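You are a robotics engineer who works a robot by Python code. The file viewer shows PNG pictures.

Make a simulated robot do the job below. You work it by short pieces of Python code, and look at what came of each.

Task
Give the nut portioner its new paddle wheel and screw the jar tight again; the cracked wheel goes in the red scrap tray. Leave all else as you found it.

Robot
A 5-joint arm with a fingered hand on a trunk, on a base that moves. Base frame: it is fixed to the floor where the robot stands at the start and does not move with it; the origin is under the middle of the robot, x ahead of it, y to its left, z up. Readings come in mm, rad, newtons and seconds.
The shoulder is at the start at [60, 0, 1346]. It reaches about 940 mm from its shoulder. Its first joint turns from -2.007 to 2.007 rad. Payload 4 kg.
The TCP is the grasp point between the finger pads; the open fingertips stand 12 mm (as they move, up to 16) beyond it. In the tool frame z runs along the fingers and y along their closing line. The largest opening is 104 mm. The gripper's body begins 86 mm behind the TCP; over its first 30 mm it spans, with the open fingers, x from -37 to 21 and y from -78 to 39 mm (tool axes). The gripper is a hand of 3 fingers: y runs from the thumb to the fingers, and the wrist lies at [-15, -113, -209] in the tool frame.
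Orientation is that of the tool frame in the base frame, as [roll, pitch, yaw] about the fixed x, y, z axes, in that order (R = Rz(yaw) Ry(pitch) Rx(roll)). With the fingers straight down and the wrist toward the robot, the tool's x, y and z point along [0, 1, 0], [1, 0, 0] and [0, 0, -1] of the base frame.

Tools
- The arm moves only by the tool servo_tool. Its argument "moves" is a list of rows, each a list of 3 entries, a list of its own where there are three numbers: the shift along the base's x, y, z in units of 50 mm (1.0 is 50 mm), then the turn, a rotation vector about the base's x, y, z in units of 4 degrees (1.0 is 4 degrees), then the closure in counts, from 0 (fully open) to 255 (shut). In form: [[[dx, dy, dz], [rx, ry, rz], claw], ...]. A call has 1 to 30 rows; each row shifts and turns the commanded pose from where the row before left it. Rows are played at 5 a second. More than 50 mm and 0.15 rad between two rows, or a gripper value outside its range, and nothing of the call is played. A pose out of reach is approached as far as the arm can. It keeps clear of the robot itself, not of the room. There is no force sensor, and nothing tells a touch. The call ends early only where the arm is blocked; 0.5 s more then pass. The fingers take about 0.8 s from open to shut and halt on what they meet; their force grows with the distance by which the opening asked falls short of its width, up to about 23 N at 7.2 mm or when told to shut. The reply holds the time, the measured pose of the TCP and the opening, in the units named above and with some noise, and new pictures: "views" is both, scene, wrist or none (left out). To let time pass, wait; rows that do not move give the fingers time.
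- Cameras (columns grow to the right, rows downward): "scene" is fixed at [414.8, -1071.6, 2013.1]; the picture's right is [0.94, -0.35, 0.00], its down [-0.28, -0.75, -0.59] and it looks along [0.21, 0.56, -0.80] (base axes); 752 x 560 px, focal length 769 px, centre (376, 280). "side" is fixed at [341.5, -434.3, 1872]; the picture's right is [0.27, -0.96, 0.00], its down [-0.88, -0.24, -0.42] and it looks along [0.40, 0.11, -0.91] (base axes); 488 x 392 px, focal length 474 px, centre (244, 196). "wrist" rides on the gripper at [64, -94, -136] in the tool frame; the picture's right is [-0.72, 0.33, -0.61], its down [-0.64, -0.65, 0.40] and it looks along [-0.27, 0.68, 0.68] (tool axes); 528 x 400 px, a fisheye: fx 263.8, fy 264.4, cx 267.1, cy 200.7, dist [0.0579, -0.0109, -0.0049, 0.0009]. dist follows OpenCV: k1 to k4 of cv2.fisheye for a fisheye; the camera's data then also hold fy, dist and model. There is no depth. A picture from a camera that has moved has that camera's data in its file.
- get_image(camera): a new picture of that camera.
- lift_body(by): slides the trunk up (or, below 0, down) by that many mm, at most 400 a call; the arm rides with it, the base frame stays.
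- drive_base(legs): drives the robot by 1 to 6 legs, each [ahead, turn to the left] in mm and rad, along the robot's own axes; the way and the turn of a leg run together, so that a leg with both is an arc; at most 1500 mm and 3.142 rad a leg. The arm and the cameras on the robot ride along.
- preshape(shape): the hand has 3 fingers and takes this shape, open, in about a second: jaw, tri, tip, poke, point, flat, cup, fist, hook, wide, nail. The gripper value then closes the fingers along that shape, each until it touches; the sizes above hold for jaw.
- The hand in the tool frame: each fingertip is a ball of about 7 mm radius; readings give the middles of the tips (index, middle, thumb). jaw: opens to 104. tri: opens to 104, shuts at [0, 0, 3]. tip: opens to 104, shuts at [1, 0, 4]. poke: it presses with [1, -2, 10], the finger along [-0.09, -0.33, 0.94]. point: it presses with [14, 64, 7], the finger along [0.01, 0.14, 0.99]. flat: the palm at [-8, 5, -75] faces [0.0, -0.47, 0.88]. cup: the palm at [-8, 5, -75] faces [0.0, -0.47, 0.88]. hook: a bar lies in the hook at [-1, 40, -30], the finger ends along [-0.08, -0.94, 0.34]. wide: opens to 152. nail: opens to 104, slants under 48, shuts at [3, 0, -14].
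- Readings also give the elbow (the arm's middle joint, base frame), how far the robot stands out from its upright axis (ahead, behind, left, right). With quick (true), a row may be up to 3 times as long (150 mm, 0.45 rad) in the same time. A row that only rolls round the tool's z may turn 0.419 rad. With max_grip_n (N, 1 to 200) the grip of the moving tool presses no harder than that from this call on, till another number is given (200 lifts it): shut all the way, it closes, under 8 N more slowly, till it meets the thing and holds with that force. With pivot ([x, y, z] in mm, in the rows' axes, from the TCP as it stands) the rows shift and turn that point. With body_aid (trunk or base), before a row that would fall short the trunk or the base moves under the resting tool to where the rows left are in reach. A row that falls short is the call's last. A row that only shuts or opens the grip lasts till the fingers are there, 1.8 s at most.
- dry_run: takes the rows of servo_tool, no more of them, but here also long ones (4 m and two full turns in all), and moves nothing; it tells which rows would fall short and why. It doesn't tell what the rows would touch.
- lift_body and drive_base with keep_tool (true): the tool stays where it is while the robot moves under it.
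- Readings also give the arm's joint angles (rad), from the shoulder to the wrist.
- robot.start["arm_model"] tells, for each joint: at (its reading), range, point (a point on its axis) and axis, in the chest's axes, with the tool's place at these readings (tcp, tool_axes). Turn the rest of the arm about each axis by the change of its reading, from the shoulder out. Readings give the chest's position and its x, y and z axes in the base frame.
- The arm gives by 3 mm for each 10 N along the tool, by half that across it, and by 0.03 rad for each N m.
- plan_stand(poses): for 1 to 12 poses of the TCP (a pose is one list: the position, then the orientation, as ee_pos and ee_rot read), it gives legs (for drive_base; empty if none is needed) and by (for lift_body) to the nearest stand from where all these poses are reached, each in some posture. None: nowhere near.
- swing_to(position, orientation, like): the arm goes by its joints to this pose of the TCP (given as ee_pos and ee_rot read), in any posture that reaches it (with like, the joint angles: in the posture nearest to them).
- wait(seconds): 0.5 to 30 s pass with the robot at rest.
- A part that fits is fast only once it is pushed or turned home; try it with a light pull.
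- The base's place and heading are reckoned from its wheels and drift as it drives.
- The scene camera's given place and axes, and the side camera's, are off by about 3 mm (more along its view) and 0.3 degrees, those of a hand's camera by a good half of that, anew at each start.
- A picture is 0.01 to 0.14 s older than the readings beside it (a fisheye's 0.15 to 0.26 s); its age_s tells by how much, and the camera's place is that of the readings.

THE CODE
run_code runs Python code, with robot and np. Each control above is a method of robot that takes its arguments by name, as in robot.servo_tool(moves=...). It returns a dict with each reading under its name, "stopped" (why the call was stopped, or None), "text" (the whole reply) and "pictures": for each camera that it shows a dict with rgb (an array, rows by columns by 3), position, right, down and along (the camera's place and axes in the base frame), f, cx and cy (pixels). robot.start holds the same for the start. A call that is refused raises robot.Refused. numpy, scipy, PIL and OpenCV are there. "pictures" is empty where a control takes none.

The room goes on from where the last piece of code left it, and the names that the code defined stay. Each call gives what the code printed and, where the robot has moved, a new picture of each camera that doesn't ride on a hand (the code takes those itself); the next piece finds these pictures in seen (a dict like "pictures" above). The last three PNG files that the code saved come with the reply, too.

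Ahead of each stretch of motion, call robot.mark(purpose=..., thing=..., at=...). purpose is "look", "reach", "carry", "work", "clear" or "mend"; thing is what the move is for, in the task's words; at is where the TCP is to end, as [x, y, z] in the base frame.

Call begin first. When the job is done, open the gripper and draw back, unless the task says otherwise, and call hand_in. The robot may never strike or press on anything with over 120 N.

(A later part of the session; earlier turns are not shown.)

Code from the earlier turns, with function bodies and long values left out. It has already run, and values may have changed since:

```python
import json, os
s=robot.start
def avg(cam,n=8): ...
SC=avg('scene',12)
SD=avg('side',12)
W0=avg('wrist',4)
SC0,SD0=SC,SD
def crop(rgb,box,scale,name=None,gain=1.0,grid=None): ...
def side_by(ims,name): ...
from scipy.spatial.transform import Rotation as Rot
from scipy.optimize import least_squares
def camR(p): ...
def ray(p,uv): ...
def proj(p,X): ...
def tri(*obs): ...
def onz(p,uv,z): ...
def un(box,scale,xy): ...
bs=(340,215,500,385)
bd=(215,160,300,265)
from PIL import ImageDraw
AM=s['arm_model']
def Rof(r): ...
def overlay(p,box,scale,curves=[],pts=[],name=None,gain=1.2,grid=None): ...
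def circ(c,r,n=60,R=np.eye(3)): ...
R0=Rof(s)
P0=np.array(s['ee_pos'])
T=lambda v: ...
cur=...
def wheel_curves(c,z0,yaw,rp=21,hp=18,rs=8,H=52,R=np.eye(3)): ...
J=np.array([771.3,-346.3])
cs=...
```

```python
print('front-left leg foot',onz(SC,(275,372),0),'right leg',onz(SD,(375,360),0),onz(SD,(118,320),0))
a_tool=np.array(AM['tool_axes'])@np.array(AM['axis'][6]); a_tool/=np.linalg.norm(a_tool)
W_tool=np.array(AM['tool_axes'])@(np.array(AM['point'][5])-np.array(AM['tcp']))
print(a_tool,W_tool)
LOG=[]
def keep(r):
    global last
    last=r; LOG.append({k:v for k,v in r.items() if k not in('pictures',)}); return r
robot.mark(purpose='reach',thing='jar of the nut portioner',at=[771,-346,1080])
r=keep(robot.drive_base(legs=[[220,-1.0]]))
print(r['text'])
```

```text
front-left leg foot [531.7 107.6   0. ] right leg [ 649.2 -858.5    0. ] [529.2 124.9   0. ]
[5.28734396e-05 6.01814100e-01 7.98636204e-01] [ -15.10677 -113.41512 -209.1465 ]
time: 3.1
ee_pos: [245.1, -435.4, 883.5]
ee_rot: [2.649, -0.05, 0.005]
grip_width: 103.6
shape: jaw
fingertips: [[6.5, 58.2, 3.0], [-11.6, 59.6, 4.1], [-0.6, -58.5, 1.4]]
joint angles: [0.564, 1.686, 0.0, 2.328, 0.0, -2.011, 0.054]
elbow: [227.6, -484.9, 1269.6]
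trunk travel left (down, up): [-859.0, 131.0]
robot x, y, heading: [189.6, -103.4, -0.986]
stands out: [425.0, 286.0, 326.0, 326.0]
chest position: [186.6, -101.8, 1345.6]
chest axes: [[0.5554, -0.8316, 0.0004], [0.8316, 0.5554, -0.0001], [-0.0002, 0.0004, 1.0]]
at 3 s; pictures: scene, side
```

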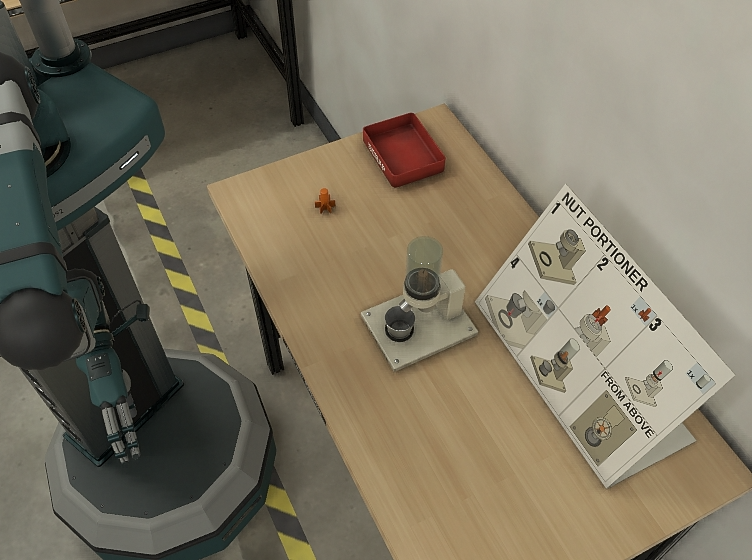

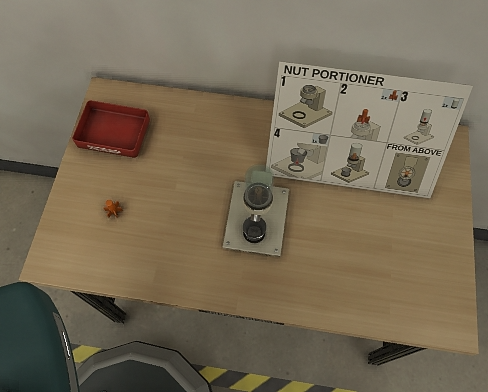

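```python
TH0=np.arctan2(a_tool[1],a_tool[2])
Rdown=np.array([[0,1,0],[1,0,0],[0,0,-1.]]).T
Rz=lambda a:Rot.from_rotvec([0,0,a]).as_matrix()
Ry=lambda a:Rot.from_rotvec([0,a,0]).as_matrix()
def Rfrom(phi,th,rho): return Rz(phi)@Ry(-(th-TH0))@Rdown@Rot.from_rotvec(a_tool*rho).as_matrix()
def shoulder(r): return np.array(r['chest position'])+60*np.array(r['chest axes'][0])
SH=shoulder(last); print(SH)
def pose_w(rw,phi,zw,th,rho):
    R=Rfrom(phi,th,rho); W=np.array([SH[0]+rw*np.cos(phi),SH[1]+rw*np.sin(phi),zw]); return W-R@W_tool,R
def solve(X,th,rho,pt=np.zeros(3)):
    # tool point pt at X; gives wrist cylinder coords
    X=np.array(X,float); phi=np.arctan2(X[1]-SH[1],X[0]-SH[0])
    for i in range(30):
        W=X+Rfrom(phi,th,rho)@(W_tool-pt); phi=np.arctan2(W[1]-SH[1],W[0]-SH[0])
    return np.array([np.hypot(*(W-SH)[:2]),phi,W[2],th,rho])
def state(r):
    P=np.array(r['ee_pos']); R=Rof(r); W=P+R@W_tool; phi=np.arctan2(W[1]-SH[1],W[0]-SH[0]); a=Rz(-phi)@R@a_tool
    th=np.arctan2(a[0],-a[2]); rho=Rot.from_matrix(Rfrom(phi,th,0).T@R).as_rotvec()@a_tool
    return np.array([np.hypot(*(W-SH)[:2]),phi,W[2],th,rho]),a[1]
def rows_from(P,R,poses,claws):
    rows=[]
    if np.isscalar(claws): claws=[claws]*len(poses)
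    for (Q,S),c in zip(poses,claws):
        rows.append([list(map(float,(Q-P)/50)),list(map(float,Rot.from_matrix(S@R.T).as_rotvec()/np.radians(4))),int(round(c))]); P,R=Q,S
    return rows
def rowmax(rows): return max(np.linalg.norm(r[0]) for r in rows)*50,max(np.linalg.norm(r[1]) for r in rows)*np.radians(4)
q0,oop=state(last); print(q0,oop)
h_tool=np.array([0,a_tool[2],-a_tool[1]])
JT=np.array([-1.5,0,0])-2.0*h_tool-18*a_tool    # middle of the jar's top in the tool frame, when gripped
q1=solve([771,-346,1008+92],0,2.85,JT); print(q1,pose_w(*q1)[0])
sm=lambda t:(lambda u:u*u*(3-2*u))(np.clip(t,0,1))
def ease(t,k=0.2):
    t=np.clip(t,0,1); v=1/(1-k)
    return np.where(t<k,v*t*t/(2*k),np.where(t>1-k,1-v*(1-t)**2/(2*k),v*(t-k/2)))
N=27; poses=[]
for i in range(1,N+1):
    t=i/N; w=np.array([ease(t),ease(t),ease(t/0.8),ease(t/0.95),ease((t-0.05)/0.95,0.15)])
    poses.append(pose_w(*(q0+(q1-q0)*w)))
rows=rows_from(np.array(last['ee_pos']),Rof(last),poses,0); print(rowmax(rows))
tips=np.array(last['fingertips'])
for P,R in poses[::2]: print(P.round(), (P+tips@R.T)[:,2].min().round(), np.linalg.norm((P+tips@R.T)[:,:2]-J,axis=1).min().round())
print(robot.dry_run(moves=rows)['text'])
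```

```text
[ 219.924 -151.696 1345.624]
[ 8.50142335e+01 -1.54062471e+00  1.01322736e+03  1.13894220e+00
  5.59412371e-02] -0.0018606422642271447
[ 5.44699313e+02 -3.35063217e-01  1.31728763e+03  0.00000000e+00
  2.85000000e+00] [ 768.93701704 -347.4107704  1081.99981435]
(np.float64(29.94271458157931), np.float64(0.12035812953863313))
[ 247. -436.  884.] 856.0 525.0
[ 261. -445.  893.] 867.0 512.0
[ 294. -461.  912.] 891.0 477.0
[ 342. -476.  933.] 922.0 427.0
[ 393. -486.  957.] 945.0 375.0
[ 445. -490.  982.] 959.0 322.0
[ 498. -487. 1007.] 975.0 268.0
[ 550. -477. 1034.] 993.0 214.0
[ 601. -460. 1060.] 1016.0 160.0
[ 649. -436. 1081.] 1036.0 107.0
[ 694. -405. 1087.] 1044.0 55.0
[ 734. -374. 1084.] 1043.0 21.0
[ 759. -354. 1082.] 1043.0 36.0
[ 769. -347. 1082.] 1043.0 45.0
every row is in reach
fingertips at the last pose, as now bent (base frame): [[724.0, -352.0, 1045.0], [724.0, -335.0, 1043.0], [817.0, -350.0, 1116.0]]
at 3 s; pictures: scene, side
```

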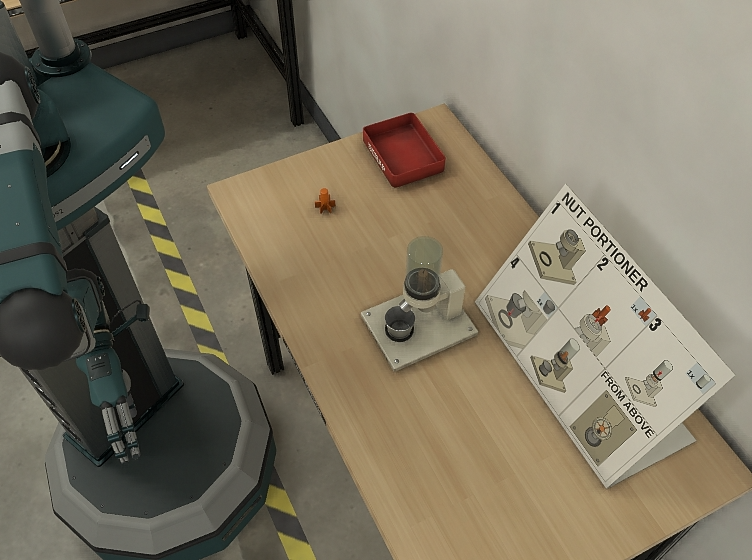

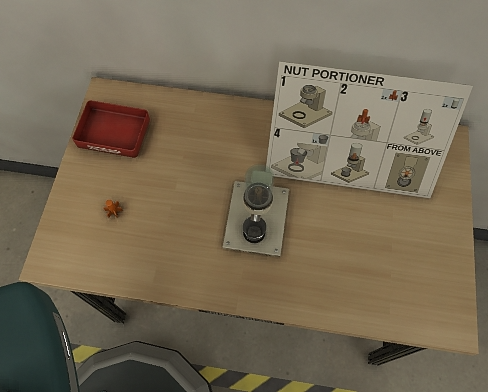

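```python
Wa=avg('wrist',4); ra=last
r=keep(robot.servo_tool(moves=rows,views='none')); print(r['text']); CMD=poses[-1]
print(state(r),CMD[0])
def shots(n=6):
    global SC,SD,WR
    SC=avg('scene',n); SD=avg('side',n); WR=avg('wrist',n); SH_LOG.append((len(LOG)-1,SC,SD,WR)); return len(SH_LOG)-1
SH_LOG=[]
print(shots())
print({k:v for k,v in WR.items() if k!='rgb'})
crop(WR['rgb'],(0,0,528,400),2.2,'a.png',gain=1.2,grid=20)
```

```text
time: 8.9
ee_pos: [770.1, -347.4, 1082.9]
ee_rot: [-2.5, 0.001, -1.611]
grip_width: 103.8
shape: jaw
fingertips: [[6.5, 58.2, 3.0], [-11.6, 59.6, 4.1], [-0.6, -58.5, 1.4]]
joint angles: [-0.646, 0.82, 0.0, 1.566, 0.0, 0.759, 2.847]
elbow: [478.3, -240.6, 1550.1]
joints allow a turn about the tool's z of: [0.0, 0.0]
trunk travel left (down, up): [-859.0, 131.0]
robot x, y, heading: [189.6, -103.4, -0.986]
stands out: [599.0, 286.0, 400.0, 326.0]
chest position: [187.0, -102.2, 1345.6]
chest axes: [[0.5553, -0.8316, -0.0001], [0.8316, 0.5553, -0.0002], [0.0002, 0.0, 1.0]]
(array([ 5.46786014e+02, -3.34417989e-01,  1.31834716e+03, -4.27314100e-03,
        2.84737675e+00]), np.float64(-0.00030515038877445595)) [ 768.93701704 -347.4107704  1081.99981435]
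0
{'position': array([ 759. , -412.2, 1248. ]), 'right': array([-0.5997,  0.743 ,  0.2968]), 'down': array([0.7896, 0.6098, 0.0688]), 'along': array([-0.1298,  0.2756, -0.9525]), 'f': 263.8, 'cx': 267.1, 'cy': 200.7, 'fy': 264.4, 'dist': array([ 0.0579, -0.0109, -0.0049,  0.0009]), 'model': 'fisheye', 'age_s': 0.211}
at 9 s; pictures: scene, side, a.png
```

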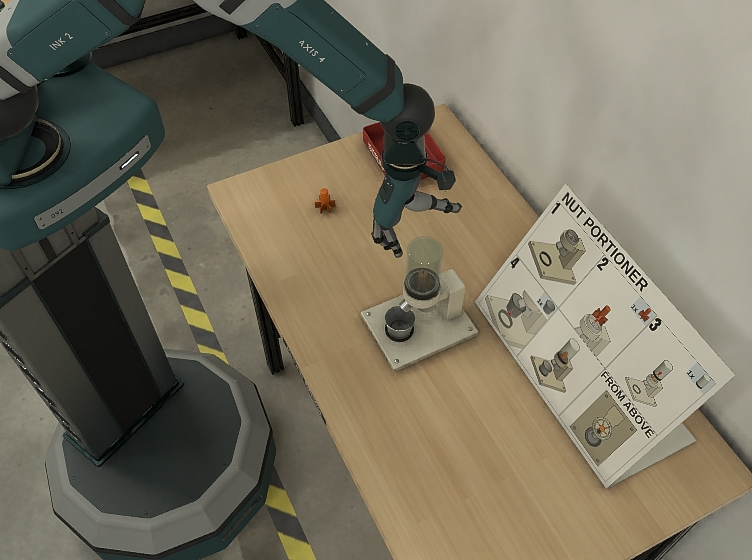

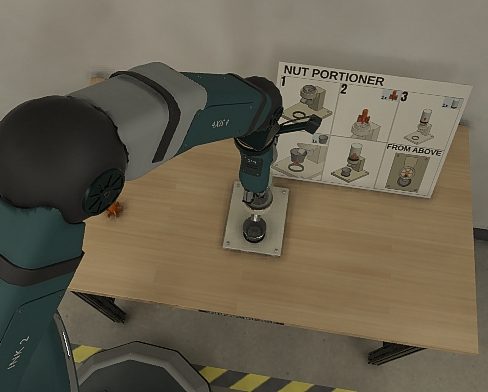

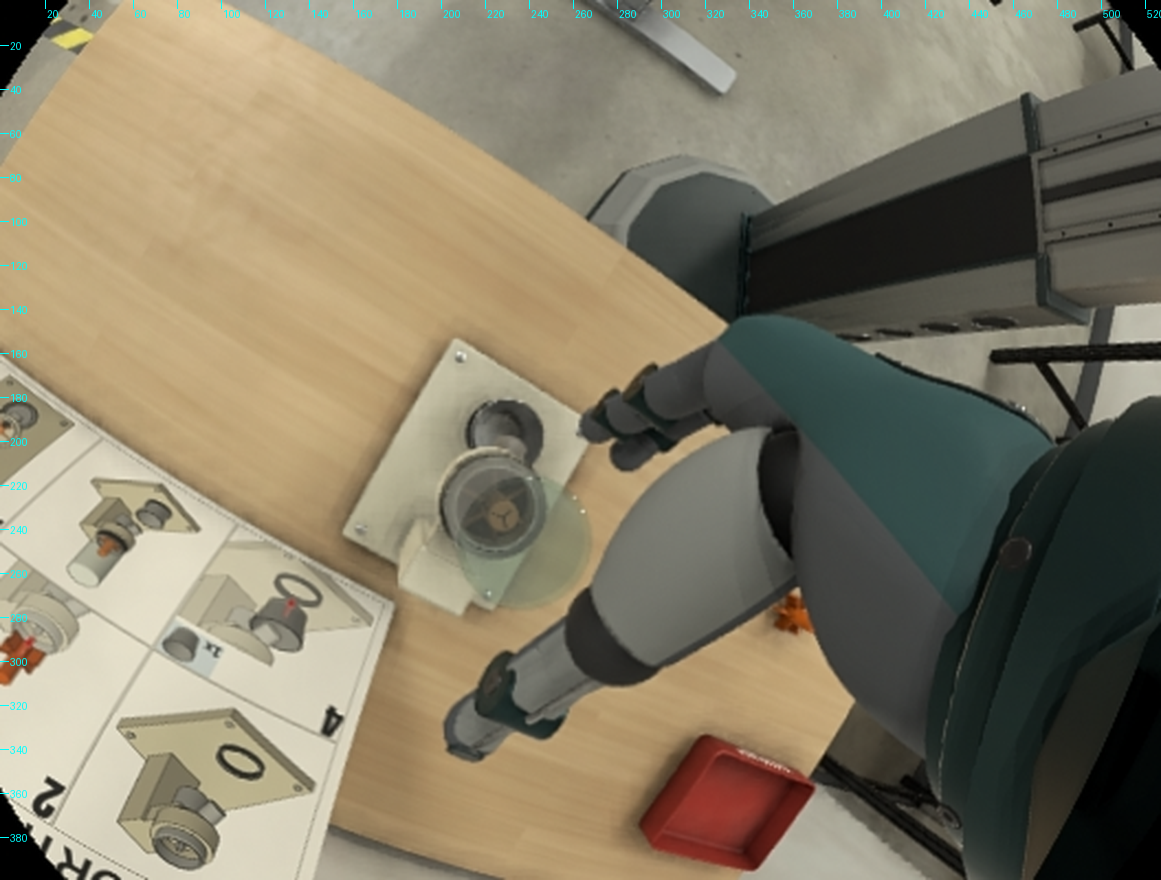

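```python
WR=avg('wrist',12)
side_by([crop(WR['rgb'],(60,355,110,400),12,gain=1.3),crop(WR['rgb'],(0,260,50,315),10,gain=1.3)],'a.png')
cs=[(circ([*J,1012],29),(255,0,0)),(circ([*J,922],31),(255,255,0)),(circ([*J,951],8),(0,255,255))]
pts=[([688.1,-297.1,796],(255,0,0)),([700.8,-412.7,796.4],(255,0,0)),([856.8,-394.3,792.8],(255,0,0))]
overlay(WR,(150,148,280,285),8,cs,pts,'b.png',gain=1.3,grid=10)
P=np.array(last['ee_pos']);R=Rof(last); tp=[(P+R@t,(255,0,0)) for t in np.array(last['fingertips'])]
side_by([overlay(SC,(365,165,475,275),8,[],tp,gain=1.6,grid=10),overlay(SD,(232,150,282,215),8,[],tp,gain=1.8)],'c.png')
```

```text
at 9 s; pictures: a.png, b.png, c.png
```

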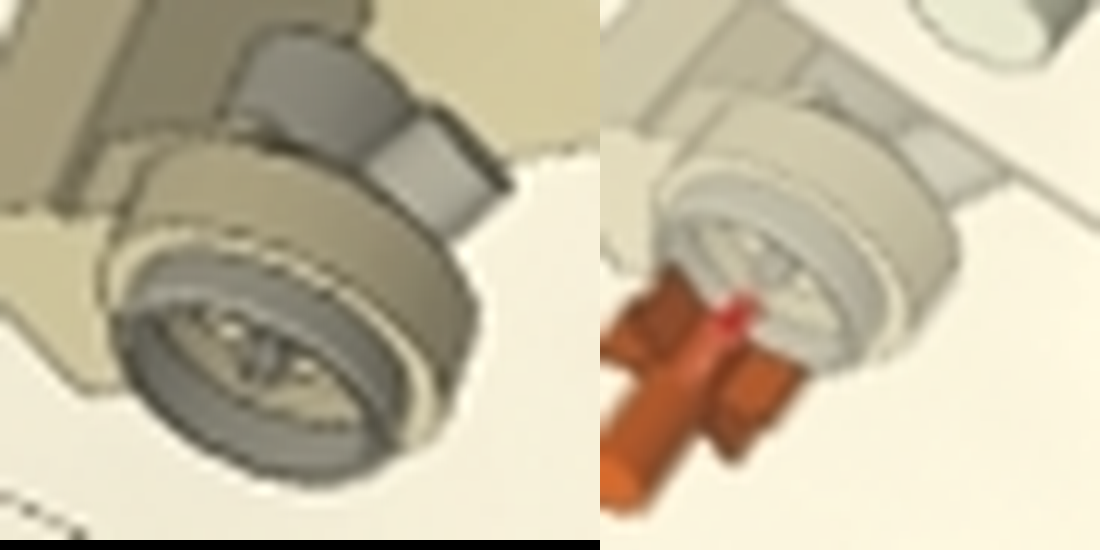

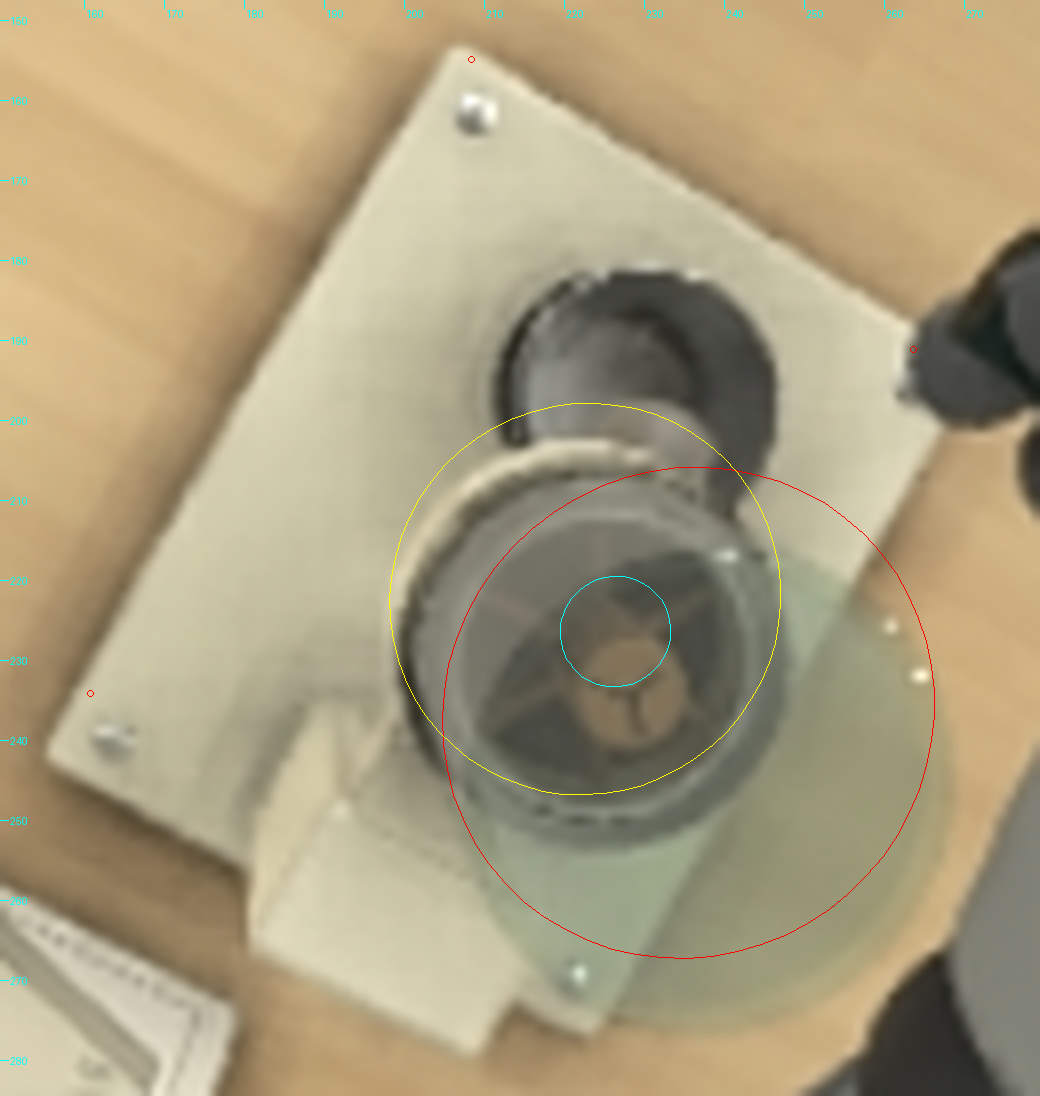

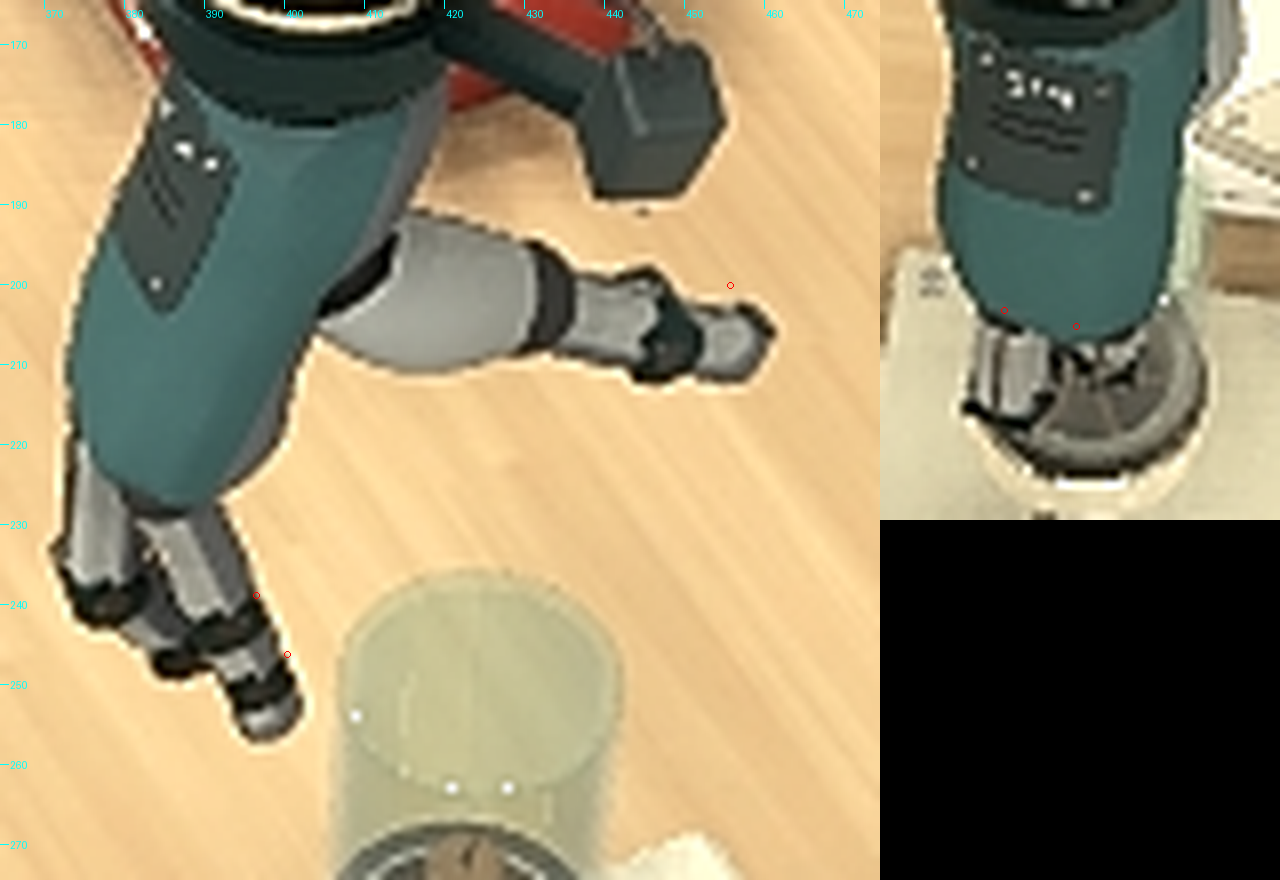

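```python
for i in range(4):
    p=robot.get_image(camera='wrist')['pictures']['wrist']; print(p['position'],p['along'],p['right'])
print(robot.get_image(camera='wrist').keys())
for (r_,p) in [(s,W0),(last,WR)]:
    R=Rof(r_);P=np.array(r_['ee_pos']); print(R.T@(p['position']-P), (camR(p)@R).round(4).tolist())
side_by([crop(WR['rgb'],(280,325,380,400),6,gain=1.3,grid=10),crop(W0['rgb'],(15,5,115,105),6,gain=1.3,grid=10)],'a.png')
side_by([crop(SC0['rgb'],(468,285,498,315),12,gain=1.2,grid=5),crop(SD0['rgb'],(255,160,285,190),12,gain=1.3,grid=5),crop(W0['rgb'],(185,105,215,135),12,gain=1.2,grid=5)],'b.png')
```

```text
[ 759.  -412.2 1248. ] [-0.1298  0.2756 -0.9525] [-0.5997  0.743   0.2968]
[ 759.  -412.2 1248. ] [-0.1298  0.2756 -0.9525] [-0.5997  0.743   0.2968]
[ 759.  -412.2 1248. ] [-0.1298  0.2756 -0.9525] [-0.5997  0.743   0.2968]
[ 759.  -412.2 1248. ] [-0.1298  0.2756 -0.9525] [-0.5997  0.743   0.2968]
dict_keys(['stopped', 'text', 'taken', 'pictures'])
[  63.14017284  -94.41136977 -136.14430518] [[-0.7192, 0.3259, -0.6136], [-0.6403, -0.6539, 0.4031], [-0.2699, 0.6828, 0.6789]]
[  65.02864578  -92.04778549 -137.39992873] [[-0.7187, 0.3268, -0.6137], [-0.6411, -0.6532, 0.4029], [-0.2692, 0.683, 0.679]]
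at 9 s; pictures: a.png, b.png
```

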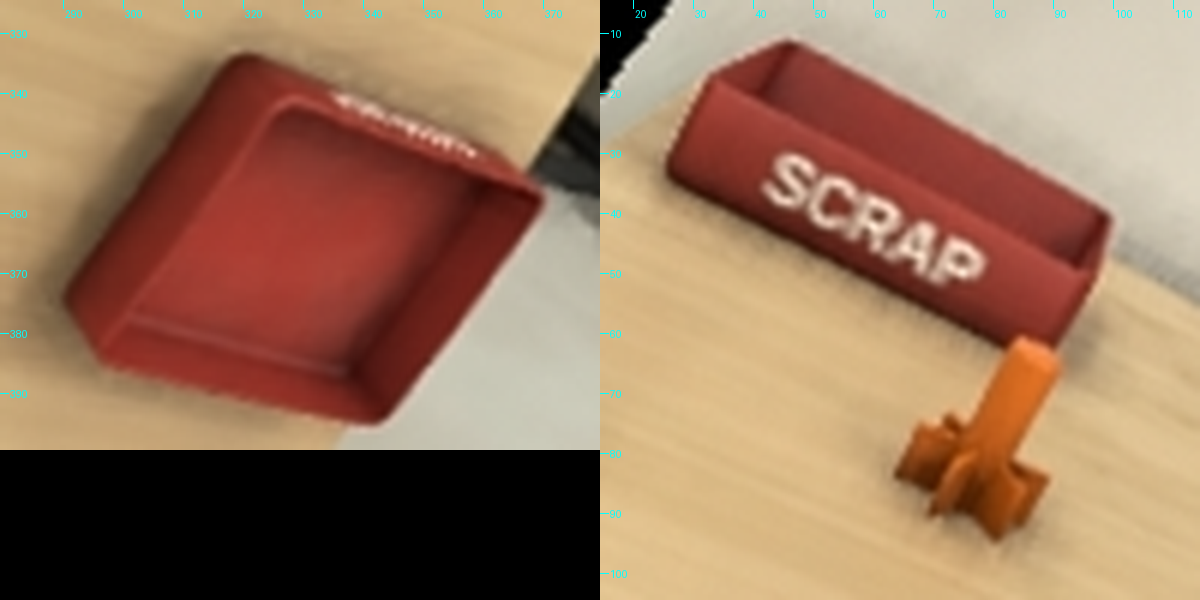

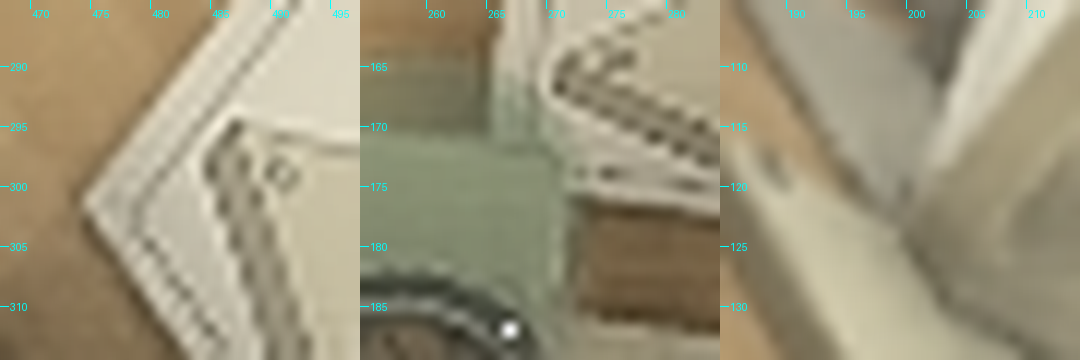

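```python
WR1=WR
S_=lambda xy:('scene',un(bs,6,xy)); D_=lambda xy:('side',un(bd,10,xy)); V0=lambda xy:('w0',un((175,60),8,xy)); V1=lambda xy:('w1',un((150,148),8,xy))
OBS={
'sNR':[S_((340,877)),D_((613,902)),V1((476,114)),V0((547,874))],
'sFR':[S_((783,684)),D_((690,319)),V1((112,740))],
'sNL':[S_((171,594)),D_((130,829)),V0((277,742))],
'sFL':[D_((234,251)),V1((577,976)),V0((118,473))],
'cNR':[S_((326,925)),D_((655,956)),V1((458,41)),V0((577,905))],
'cFR':[S_((829,700)),D_((742,290)),V1((44,758))],
'pFR':[('scene',un((390,228),10,(752,585))),D_((573,122)),V1((250,945))],
'pFL':[('scene',un((390,228),10,(622,408))),D_((373,108)),V1((478,1058)),V0((372,303))],
'pNR':[('scene',un((390,228),10,(607,640))),V1((341,805))],
'oldtop':[('scene',un((390,228),10,(330,450))),V1((632,692)),('w0',un((215,60),12,(483,435)))],
'jartop':[('scene',un((390,228),10,(349,220))),V1((712,790)),('w0',un((215,60),12,(692,203))),D_((443,178))],
'ringtop':[('scene',un((390,228),10,(325,538))),V1((598,661)),D_((432,352))],
'boardBL':[('scene',(474.2,301.2)),V1((238,1018))],
'boardTL':[('scene',(565.5,184)),('side',(279.2,61.7)),('w0',(237.8,39))],
'boardBR':[('scene',(606.5,487.5)),('side',(430.5,197.7)),('w0',un((175,60),8,(828,873)))],
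'newtop':[('scene',(323.6,190.4)),('side',(108.3,202.2)),('w0',un((15,5),6,(440,352)))],
'tNL':[('scene',un((355,105),6,(50,137))),('side',un((65,90),6,(48,295))),('w1',un((280,325),6,(543,198))),('w0',un((15,5),6,(112,78)))],
'tNR':[('scene',un((355,105),6,(235,423))),('side',un((65,90),6,(418,365))),('w1',un((280,325),6,(283,105))),('w0',un((15,5),6,(490,272)))],
'tFR':[('scene',un((355,105),6,(543,323))),('side',un((65,90),6,(495,122))),('w1',un((280,325),6,(101,358))),('w0',un((15,5),6,(512,215)))],
'tFL':[('scene',un((355,105),6,(343,46))),('side',un((65,90),6,(138,64))),('w1',un((280,325),6,(385,423))),('w0',un((15,5),6,(190,40)))],
}
CAMS={'scene':SC0,'side':SD0,'w0':W0,'w1':WR1}
PRE={'scene','side','w0'}
TIPOBS=[('scene',P+R@np.array(last['fingertips'][0]),un((365,165),8,(274,700)),False),('scene',P+R@np.array(last['fingertips'][2]),un((365,165),8,(734,342)),False),
 ('scene',T(s['fingertips'][2]),un((40,205),8,(655,610)),True),('scene',T(s['fingertips'][1]),un((40,205),8,(1008,605)),True),('side',T(s['fingertips'][1]),un((55,345),12,(742,305)),True)]
def adj(p,d):
    q={k:v for k,v in p.items()}; R=camR(p); q['position']=np.array(p['position'])+R.T@d[:3]; R2=Rot.from_rotvec(d[3:]).as_matrix()@R
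    q['right'],q['down'],q['along']=R2; return q
C0=np.array([187.,-102,0])
def drift(X,g): return (np.asarray(X)-C0)@Rz(g[2]).T+C0+np.array([g[0],g[1],0])
def driftcam(q,g):
    q=dict(q); q['position']=drift(q['position'],g)
    for k in('right','down','along'): q[k]=Rz(g[2])@q[k]
    return q
def getcam(n,x,p=None):
    p=p or CAMS[n]
    d=x[0:6] if n=='scene' else x[6:12] if n=='side' else x[12:18]
    q=adj(p,d)
    if n in WN: q=adj(q,x[21+6*WN.index(n):27+6*WN.index(n)])
    return driftcam(q,x[18:21]) if n in PRE else q
def BA(extra=None,verbose=True):
    global WN,XB,PT
    WN=[n for n in CAMS if n[0]=='w']; names=list(OBS); n0=21+6*len(WN)
    X0=np.array([tri(*[(CAMS[c],uv) for c,uv in OBS[n]])[0] for n in names])
    sig=np.array([3,3,5,.005,.005,.005]*2+[1.7,1.7,2.5,.003,.003,.003]+[10,10,.02]+[.7,.7,.7,.0015,.0015,.0015]*len(WN))
    def f(x,show=False):
        cams={n:getcam(n,x) for n in CAMS}; X=dict(zip(names,x[n0:].reshape(-1,3))); res=[x[:n0]/sig]
        for n in names:
            e=[(proj(cams[c],X[n])-uv) for c,uv in OBS[n]]; res+= [k/0.45 for k in e]
            if show: print(n,X[n].round(1),[(c,k.round(1).tolist()) for (c,_),k in zip(OBS[n],e) if np.abs(k).max()>0.7])
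        for c,Q,uv,pre in TIPOBS:
            e=proj(cams[c],drift(Q,x[18:21]) if pre else Q)-uv; res.append(e/1.2)
            if show: print('tip',e.round(1))
        for a,b in [('oldtop','jartop'),('ringtop','jartop')]: res.append((X[a]-X[b])[:2]/0.6)
        for a in ['sFR','sNL','sFL']: res.append([(X[a]-X['sNR'])[2]/0.5])
        if extra: res+=extra(X,cams)
        return np.concatenate(res)
    o=least_squares(f,np.r_[np.zeros(n0),X0.ravel()],x_scale=np.r_[sig,np.ones(X0.size)],loss='soft_l1',f_scale=2); XB=o.x
    PT=dict(zip(names,XB[n0:].reshape(-1,3)))
    if verbose:
        f(XB,True); np.set_printoptions(suppress=True); print(XB[:18].reshape(3,6).round(4),XB[18:21].round(4))
        C=np.linalg.inv(o.jac.T@o.jac); i=n0+3*names.index('jartop'); print('sd jartop',np.sqrt(np.diag(C)[i:i+3]))
BA()
```

```text
sNR [ 707.4 -403.4  795.9] []
sFR [ 861.7 -383.   795.8] []
sNL [ 692.1 -288.7  795.9] []
sFL [ 845.2 -268.   796. ] []
cNR [ 698.1 -416.1  793.9] [('w0', [0.7, 0.8])]
cFR [ 874.  -392.5  794. ] []
pFR [ 856.6 -348.3  889. ] []
pFL [ 850.  -302.7  887.7] []
pNR [ 827.1 -350.1  887.1] []
oldtop [ 776.6 -335.9  948.4] []
jartop [ 776.7 -336.  1010.9] []
ringtop [ 777.  -336.3  922.2] []
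boardBL [ 898.9 -322.6  786.1] []
boardTL [1045.4 -306.  1046.2] []
boardBR [ 955.2 -738.8  785.7] []
newtop [696.2  11.4 830.8] []
tNL [838.5 176.8 820.1] []
tNR [853.2  13.8 821.3] [('side', [-0.9, -0.8])]
tFR [975.3  24.6 821.5] []
tFL [959.6 188.7 820.9] []
tip [ 0.5 -0.1]
tip [-0.5 -0.7]
tip [-0.6  0.3]
tip [-0.6  0.1]
tip [-0.9  0.2]
[[-0.6928 -0.4884  2.7026  0.0014 -0.0019  0.0004]
 [ 2.4975 -1.3423 -0.298   0.0025 -0.0002 -0.0032]
 [ 2.0267  0.7424 -5.6432 -0.0017 -0.0032  0.0008]] [-0.8277 -0.9021  0.0238]
sd jartop [1.22738102 1.30443692 1.71952097]
at 9 s; pictures: none, as the robot has not moved
```

```python
J=np.array([776.7,-336.0]); JZ=1010.5
JT=np.array([-1.5,0,0])-3.2*h_tool-18*a_tool
def jpose(xy,z,rho,th=0,pt=None): return pose_w(*solve([xy[0],xy[1],z],th,rho,JT if pt is None else pt))
def play(poses,claws,**kw):
    global CMD
    rows=rows_from(*CMD,poses,claws); m=rowmax(rows); assert m[0]<=50 and m[1]<=0.15,m
    r=keep(robot.servo_tool(moves=rows,views='none',**kw)); CMD=poses[-1]
    e=Rot.from_matrix(Rof(r)@CMD[1].T).as_rotvec()
    print('t',r['time'],'stopped',r['stopped'],'pos',r['ee_pos'],'err',(np.array(r['ee_pos'])-CMD[0]).round(1),e.round(4),'grip',r['grip_width'],r['fingertips'],'q',r['joint angles'])
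    return r
def camtcp(p=None):
    p=p or robot.get_image(camera='wrist')['pictures']['wrist']
    R=camR(p).T@MOUNT_R; return np.array(p['position'])-R@MOUNT_P,R
MOUNT_R=camR(WR1)@Rof(last); MOUNT_P=np.array([64,-94,-136.])
N=8; poses=[]; cl=[]
for i in range(1,N+1):
    t=i/N; xy=np.array([771,-346])+(J-np.array([771,-346]))*sm(t/0.4); poses.append(jpose(xy,1100+(JZ-1100)*float(ease(t,0.4)),2.85)); cl.append(22*t)
robot.mark(purpose='reach',thing='jar',at=poses[-1][0].round().tolist())
r=play(poses,cl)
print(shots(8)); print(camtcp(WR)[0]-CMD[0])
def views(cs=[],pts=[],sb=(380,205,480,320),wb=(170,150,330,360),ws=5):
    P=np.array(last['ee_pos']);R=Rof(last); tp=[(P+R@t,(255,0,0)) for t in np.array(last['fingertips'])]
    overlay(getcam('scene',XB,SC),sb,9,cs,pts+tp,'a.png',gain=1.4,grid=10)
    overlay(getcam('wx',XB,WR),wb,ws,cs,pts+tp,'b.png',gain=1.4,grid=10)
views([(circ([*J,JZ],29),(255,0,0)),(circ([*J,922],31),(255,255,0))])
```

```text
t 10.9 stopped None pos [772.9, -340.2, 992.1] err [-0.6 -2.8 -0.4] [0.0009 0.0012 0.0006] grip 91.7 [[6.6, 54.6, 4.2], [-11.4, 55.2, 4.4], [1.5, -54.7, 1.8]] q [-0.663, 1.014, 0.0, 1.506, 0.0, 0.623, 2.848]
1
[-1.76459555 -2.20974108 -1.82931254]
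at 11 s; pictures: scene, side, a.png, b.png
```

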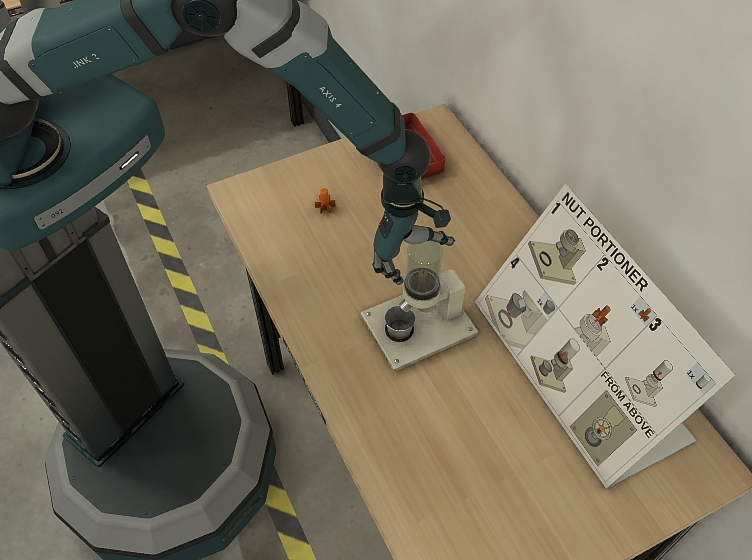

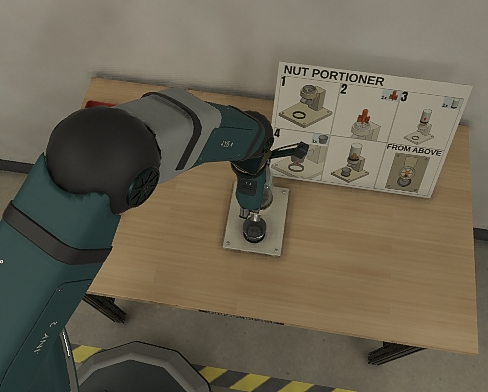

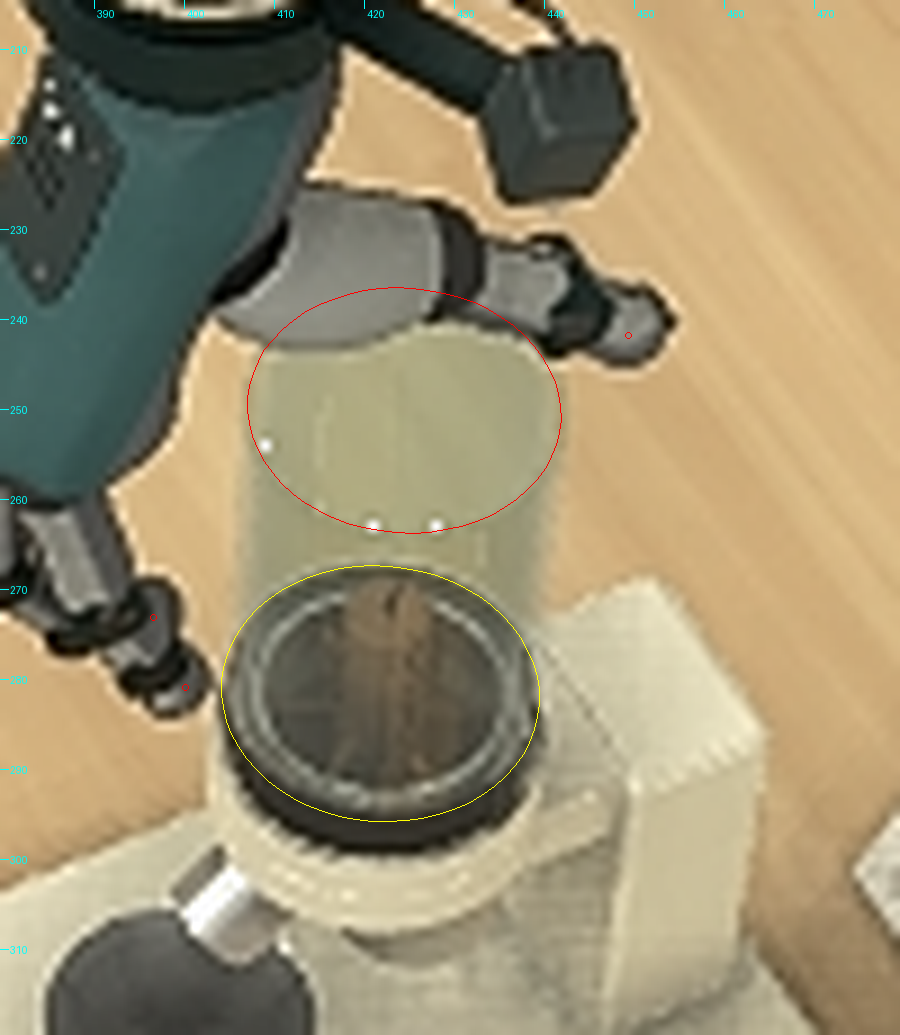

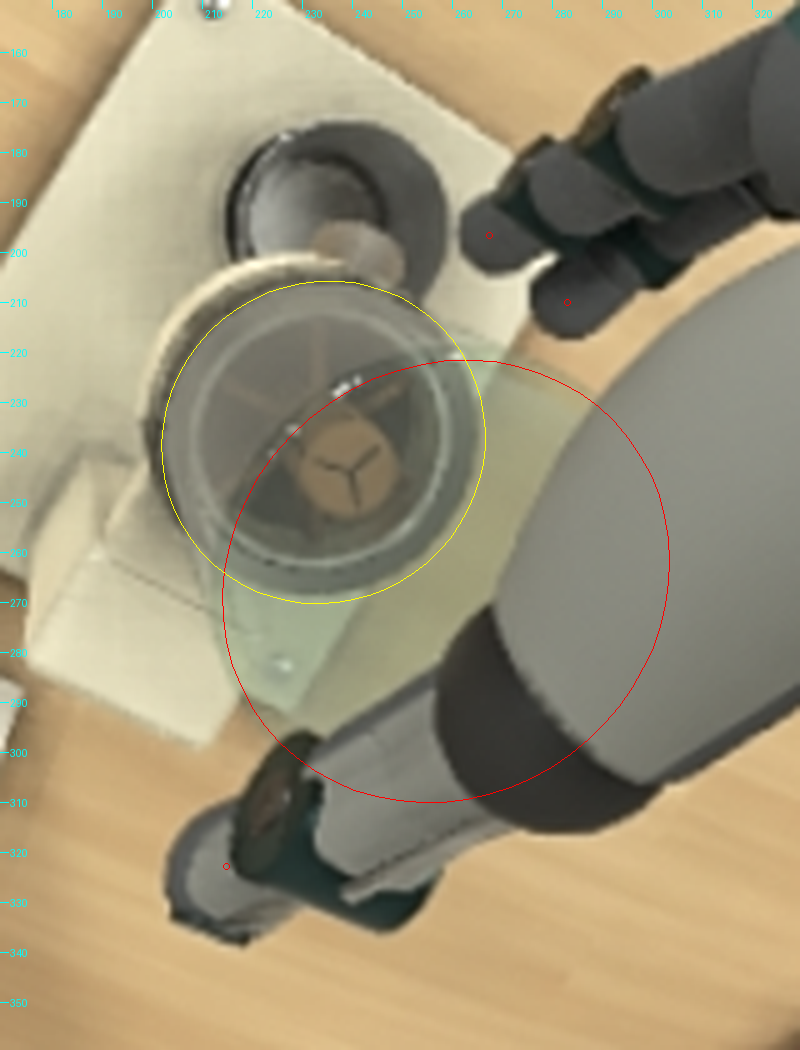

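```python
CAMS['w2']=WR
V2=lambda xy:('w2',un((170,150),5,xy))
for n,xy in [('oldtop',(349,467)),('ringtop',(318.5,436)),('pFR',(25,662)),('pFL',(206,748)),('pNR',(98,555)),('sFL',(286,665)),('boardBL',(26,683))]: OBS[n].append(V2(xy))
Pc,Rc=camtcp(WR); Pm=(Pc+np.array(last['ee_pos']))/2
TIPOBS+=[('scene',Pm+Rc@np.array(last['fingertips'][0]),un((380,205),9,(176,685)),False),('scene',Pm+Rc@np.array(last['fingertips'][2]),un((380,205),9,(631,328)),False)]
BA()
crop(WR['rgb'],(120,130,300,310),6,'a.png',gain=1.3,grid=10)
```

```text
sNR [ 707.2 -404.1  795.2] []
sFR [ 861.6 -383.6  795.2] []
sNL [ 691.8 -289.4  795.3] []
sFL [ 844.5 -268.3  795.3] []
cNR [ 697.9 -416.9  793.3] [('w0', [0.7, 0.8])]
cFR [ 874.  -393.1  793.1] []
pFR [ 856.7 -348.5  887.8] []
pFL [ 850.1 -303.5  886.9] []
pNR [ 827.9 -349.7  885. ] [('w1', [-0.1, 0.7])]
oldtop [ 776.5 -336.4  947.7] []
jartop [ 776.6 -336.5 1010.4] []
ringtop [ 777.  -336.8  921.3] []
boardBL [ 897.4 -324.   786.2] [('w1', [0.4, -1.0]), ('w2', [-0.2, 0.9])]
boardTL [1045.6 -306.3 1045.3] []
boardBR [ 955.4 -739.5  784.7] []
newtop [695.8  11.  830.1] []
tNL [838.1 176.7 819.3] []
tNR [852.9  13.5 820.4] [('side', [-0.9, -0.8])]
tFR [975.1  24.5 820.5] []
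tFL [959.4 188.7 819.9] []
tip [ 0.4 -0.6]
tip [-0.7 -1.2]
tip [-0.4  0.2]
tip [-0.5  0. ]
tip [-0.9  0.1]
tip [0.7 0.1]
tip [-0.7  0.6]
[[-0.324  -0.5648  2.3045  0.0017 -0.0016 -0.0002]
 [ 2.4922 -1.3639 -0.3232  0.0028 -0.0002 -0.0035]
 [ 2.3403  0.9401 -6.0425 -0.0012 -0.0025  0.0015]] [-1.145  -1.9667  0.0246]
sd jartop [1.04617469 1.1879344  1.6412635 ]
at 11 s; pictures: a.png
```

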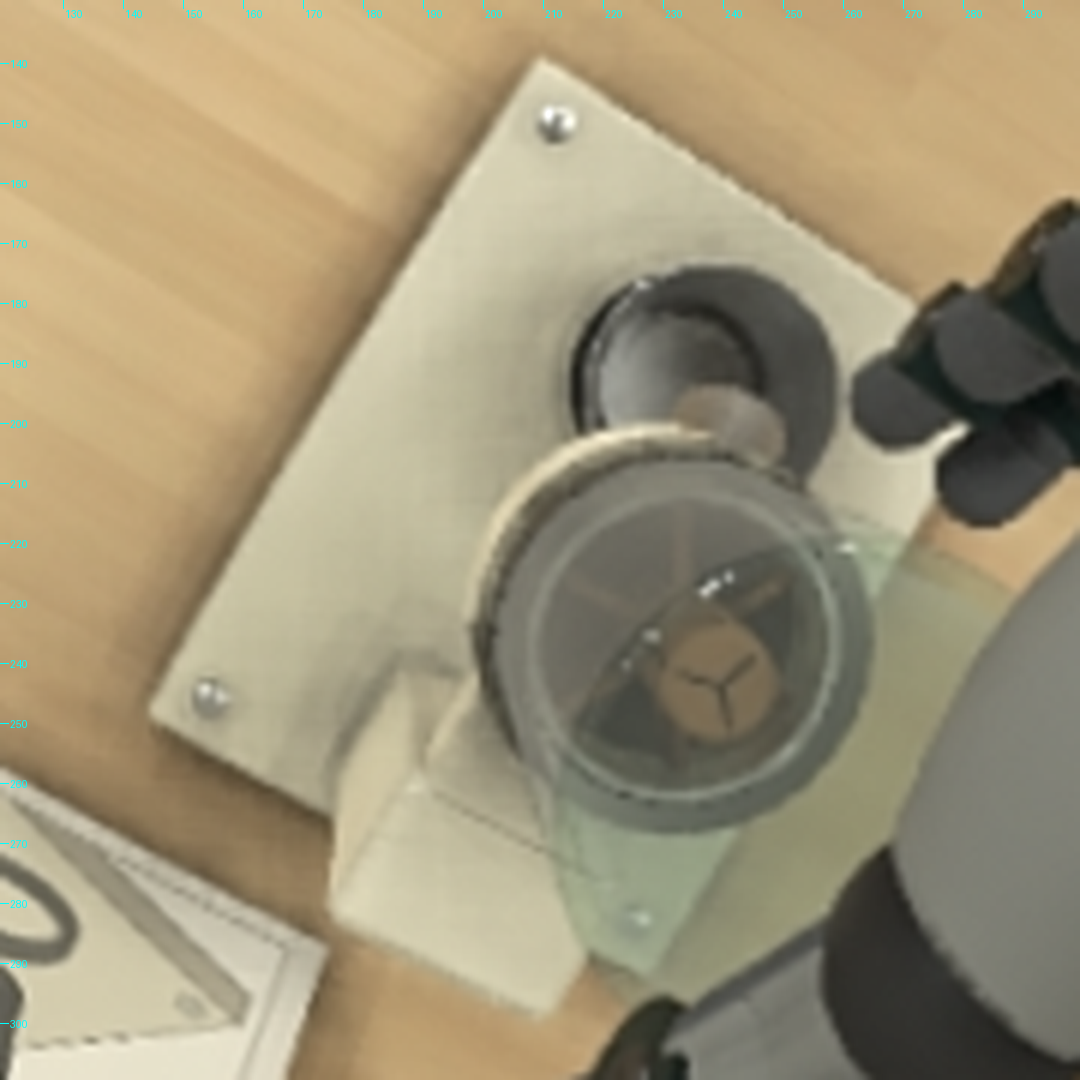

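```python
J=np.array([776.7,-336.5]); JZ=1010.4
import re
def cmd_est():
    # where a dry run says the commanded pose stands (nothing moves)
    es=[]; tips=np.array(last['fingertips'])
    for k in range(5):
        d=np.ones(3)*k*0.2
        t=robot.dry_run(moves=[[list(d/50),[0,0,0],0]])['text']
        m=re.search(r'base frame\): (\[\[.*\]\])',t); F=np.array(json.loads(m.group(1)))
        es.append((F-tips@CMD[1].T).mean(0)-d)
    return np.mean(es,0)
print('cmd',CMD[0],'dry',cmd_est(),'cam',camtcp()[0],'ee',last['ee_pos'])
```

```text
cmd [ 773.46414096 -337.41941236  992.49979611] dry [ 772.81732777 -338.07925096  992.8220018 ] cam [ 771.69954541 -339.62915344  990.67048358] ee [772.9, -340.2, 992.1]
at 11 s; pictures: scene, side
```

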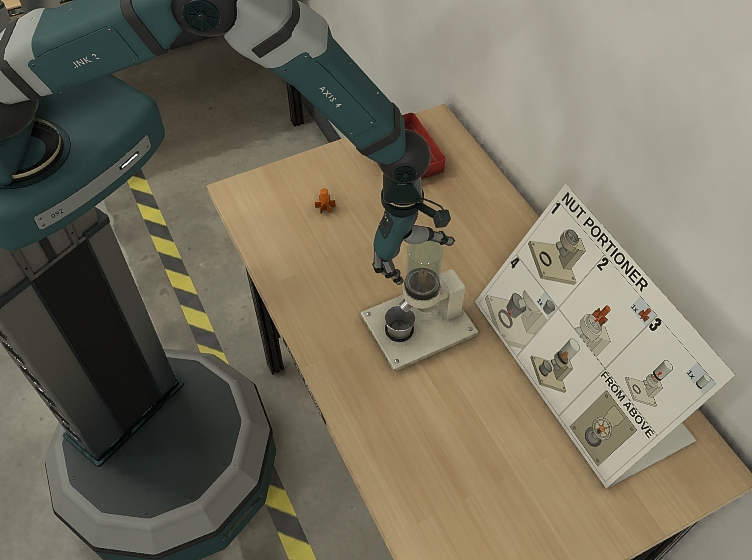

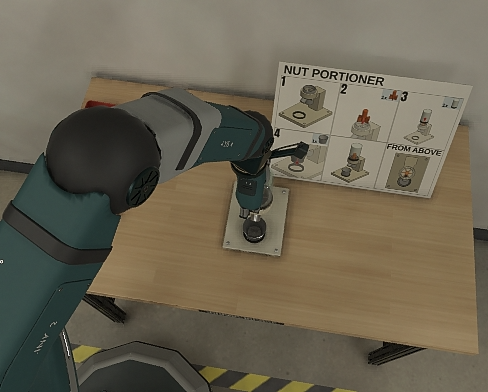

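```python
CMD=(np.array([772.6,-338.6,992.4]),CMD[1])
JT=np.array([-1.0,0,0])-2.0*h_tool-20.5*a_tool
g=jpose(J,JZ,2.85); print(g[0]-CMD[0])
robot.mark(purpose='reach',thing='jar',at=g[0].round().tolist())
r=play([g,g,g],[35,70,255])
print(r['text'])
print(shots(8)); print(camtcp(WR)[0]-CMD[0])
views([(circ([*J,JZ],29.5),(255,0,0)),(circ([*J,921.3],31),(255,255,0))])
```

```text
[ 2.07675764  1.14964807 -2.50013389]
t 12.3 stopped None pos [777.2, -337.6, 990.3] err [ 2.5 -0.1  0.4] [ 0.002   0.0051 -0.001 ] grip 70.2 [[6.2, 43.0, 4.0], [-10.5, 43.4, 3.2], [-0.9, -40.9, 3.1]] q [-0.668, 1.025, 0.0, 1.485, 0.0, 0.639, 2.852]
time: 12.3
ee_pos: [777.2, -337.6, 990.3]
ee_rot: [-2.501, 0.002, -1.596]
grip_width: 70.2
shape: jaw
fingertips: [[6.2, 43.0, 4.0], [-10.5, 43.4, 3.2], [-0.9, -40.9, 3.1]]
joint angles: [-0.668, 1.025, 0.0, 1.485, 0.0, 0.639, 2.852]
elbow: [512.0, -247.2, 1487.9]
joints allow a turn about the tool's z of: [0.0, 0.0]
trunk travel left (down, up): [-859.0, 131.0]
robot x, y, heading: [189.6, -103.4, -0.986]
stands out: [595.0, 286.0, 401.0, 326.0]
chest position: [187.3, -103.0, 1346.4]
chest axes: [[0.5554, -0.8316, -0.0001], [0.8316, 0.5554, -0.0004], [0.0004, 0.0001, 1.0]]
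2
[1.50951442 1.0308556  1.39820265]
at 12 s; pictures: scene, side, a.png, b.png
```

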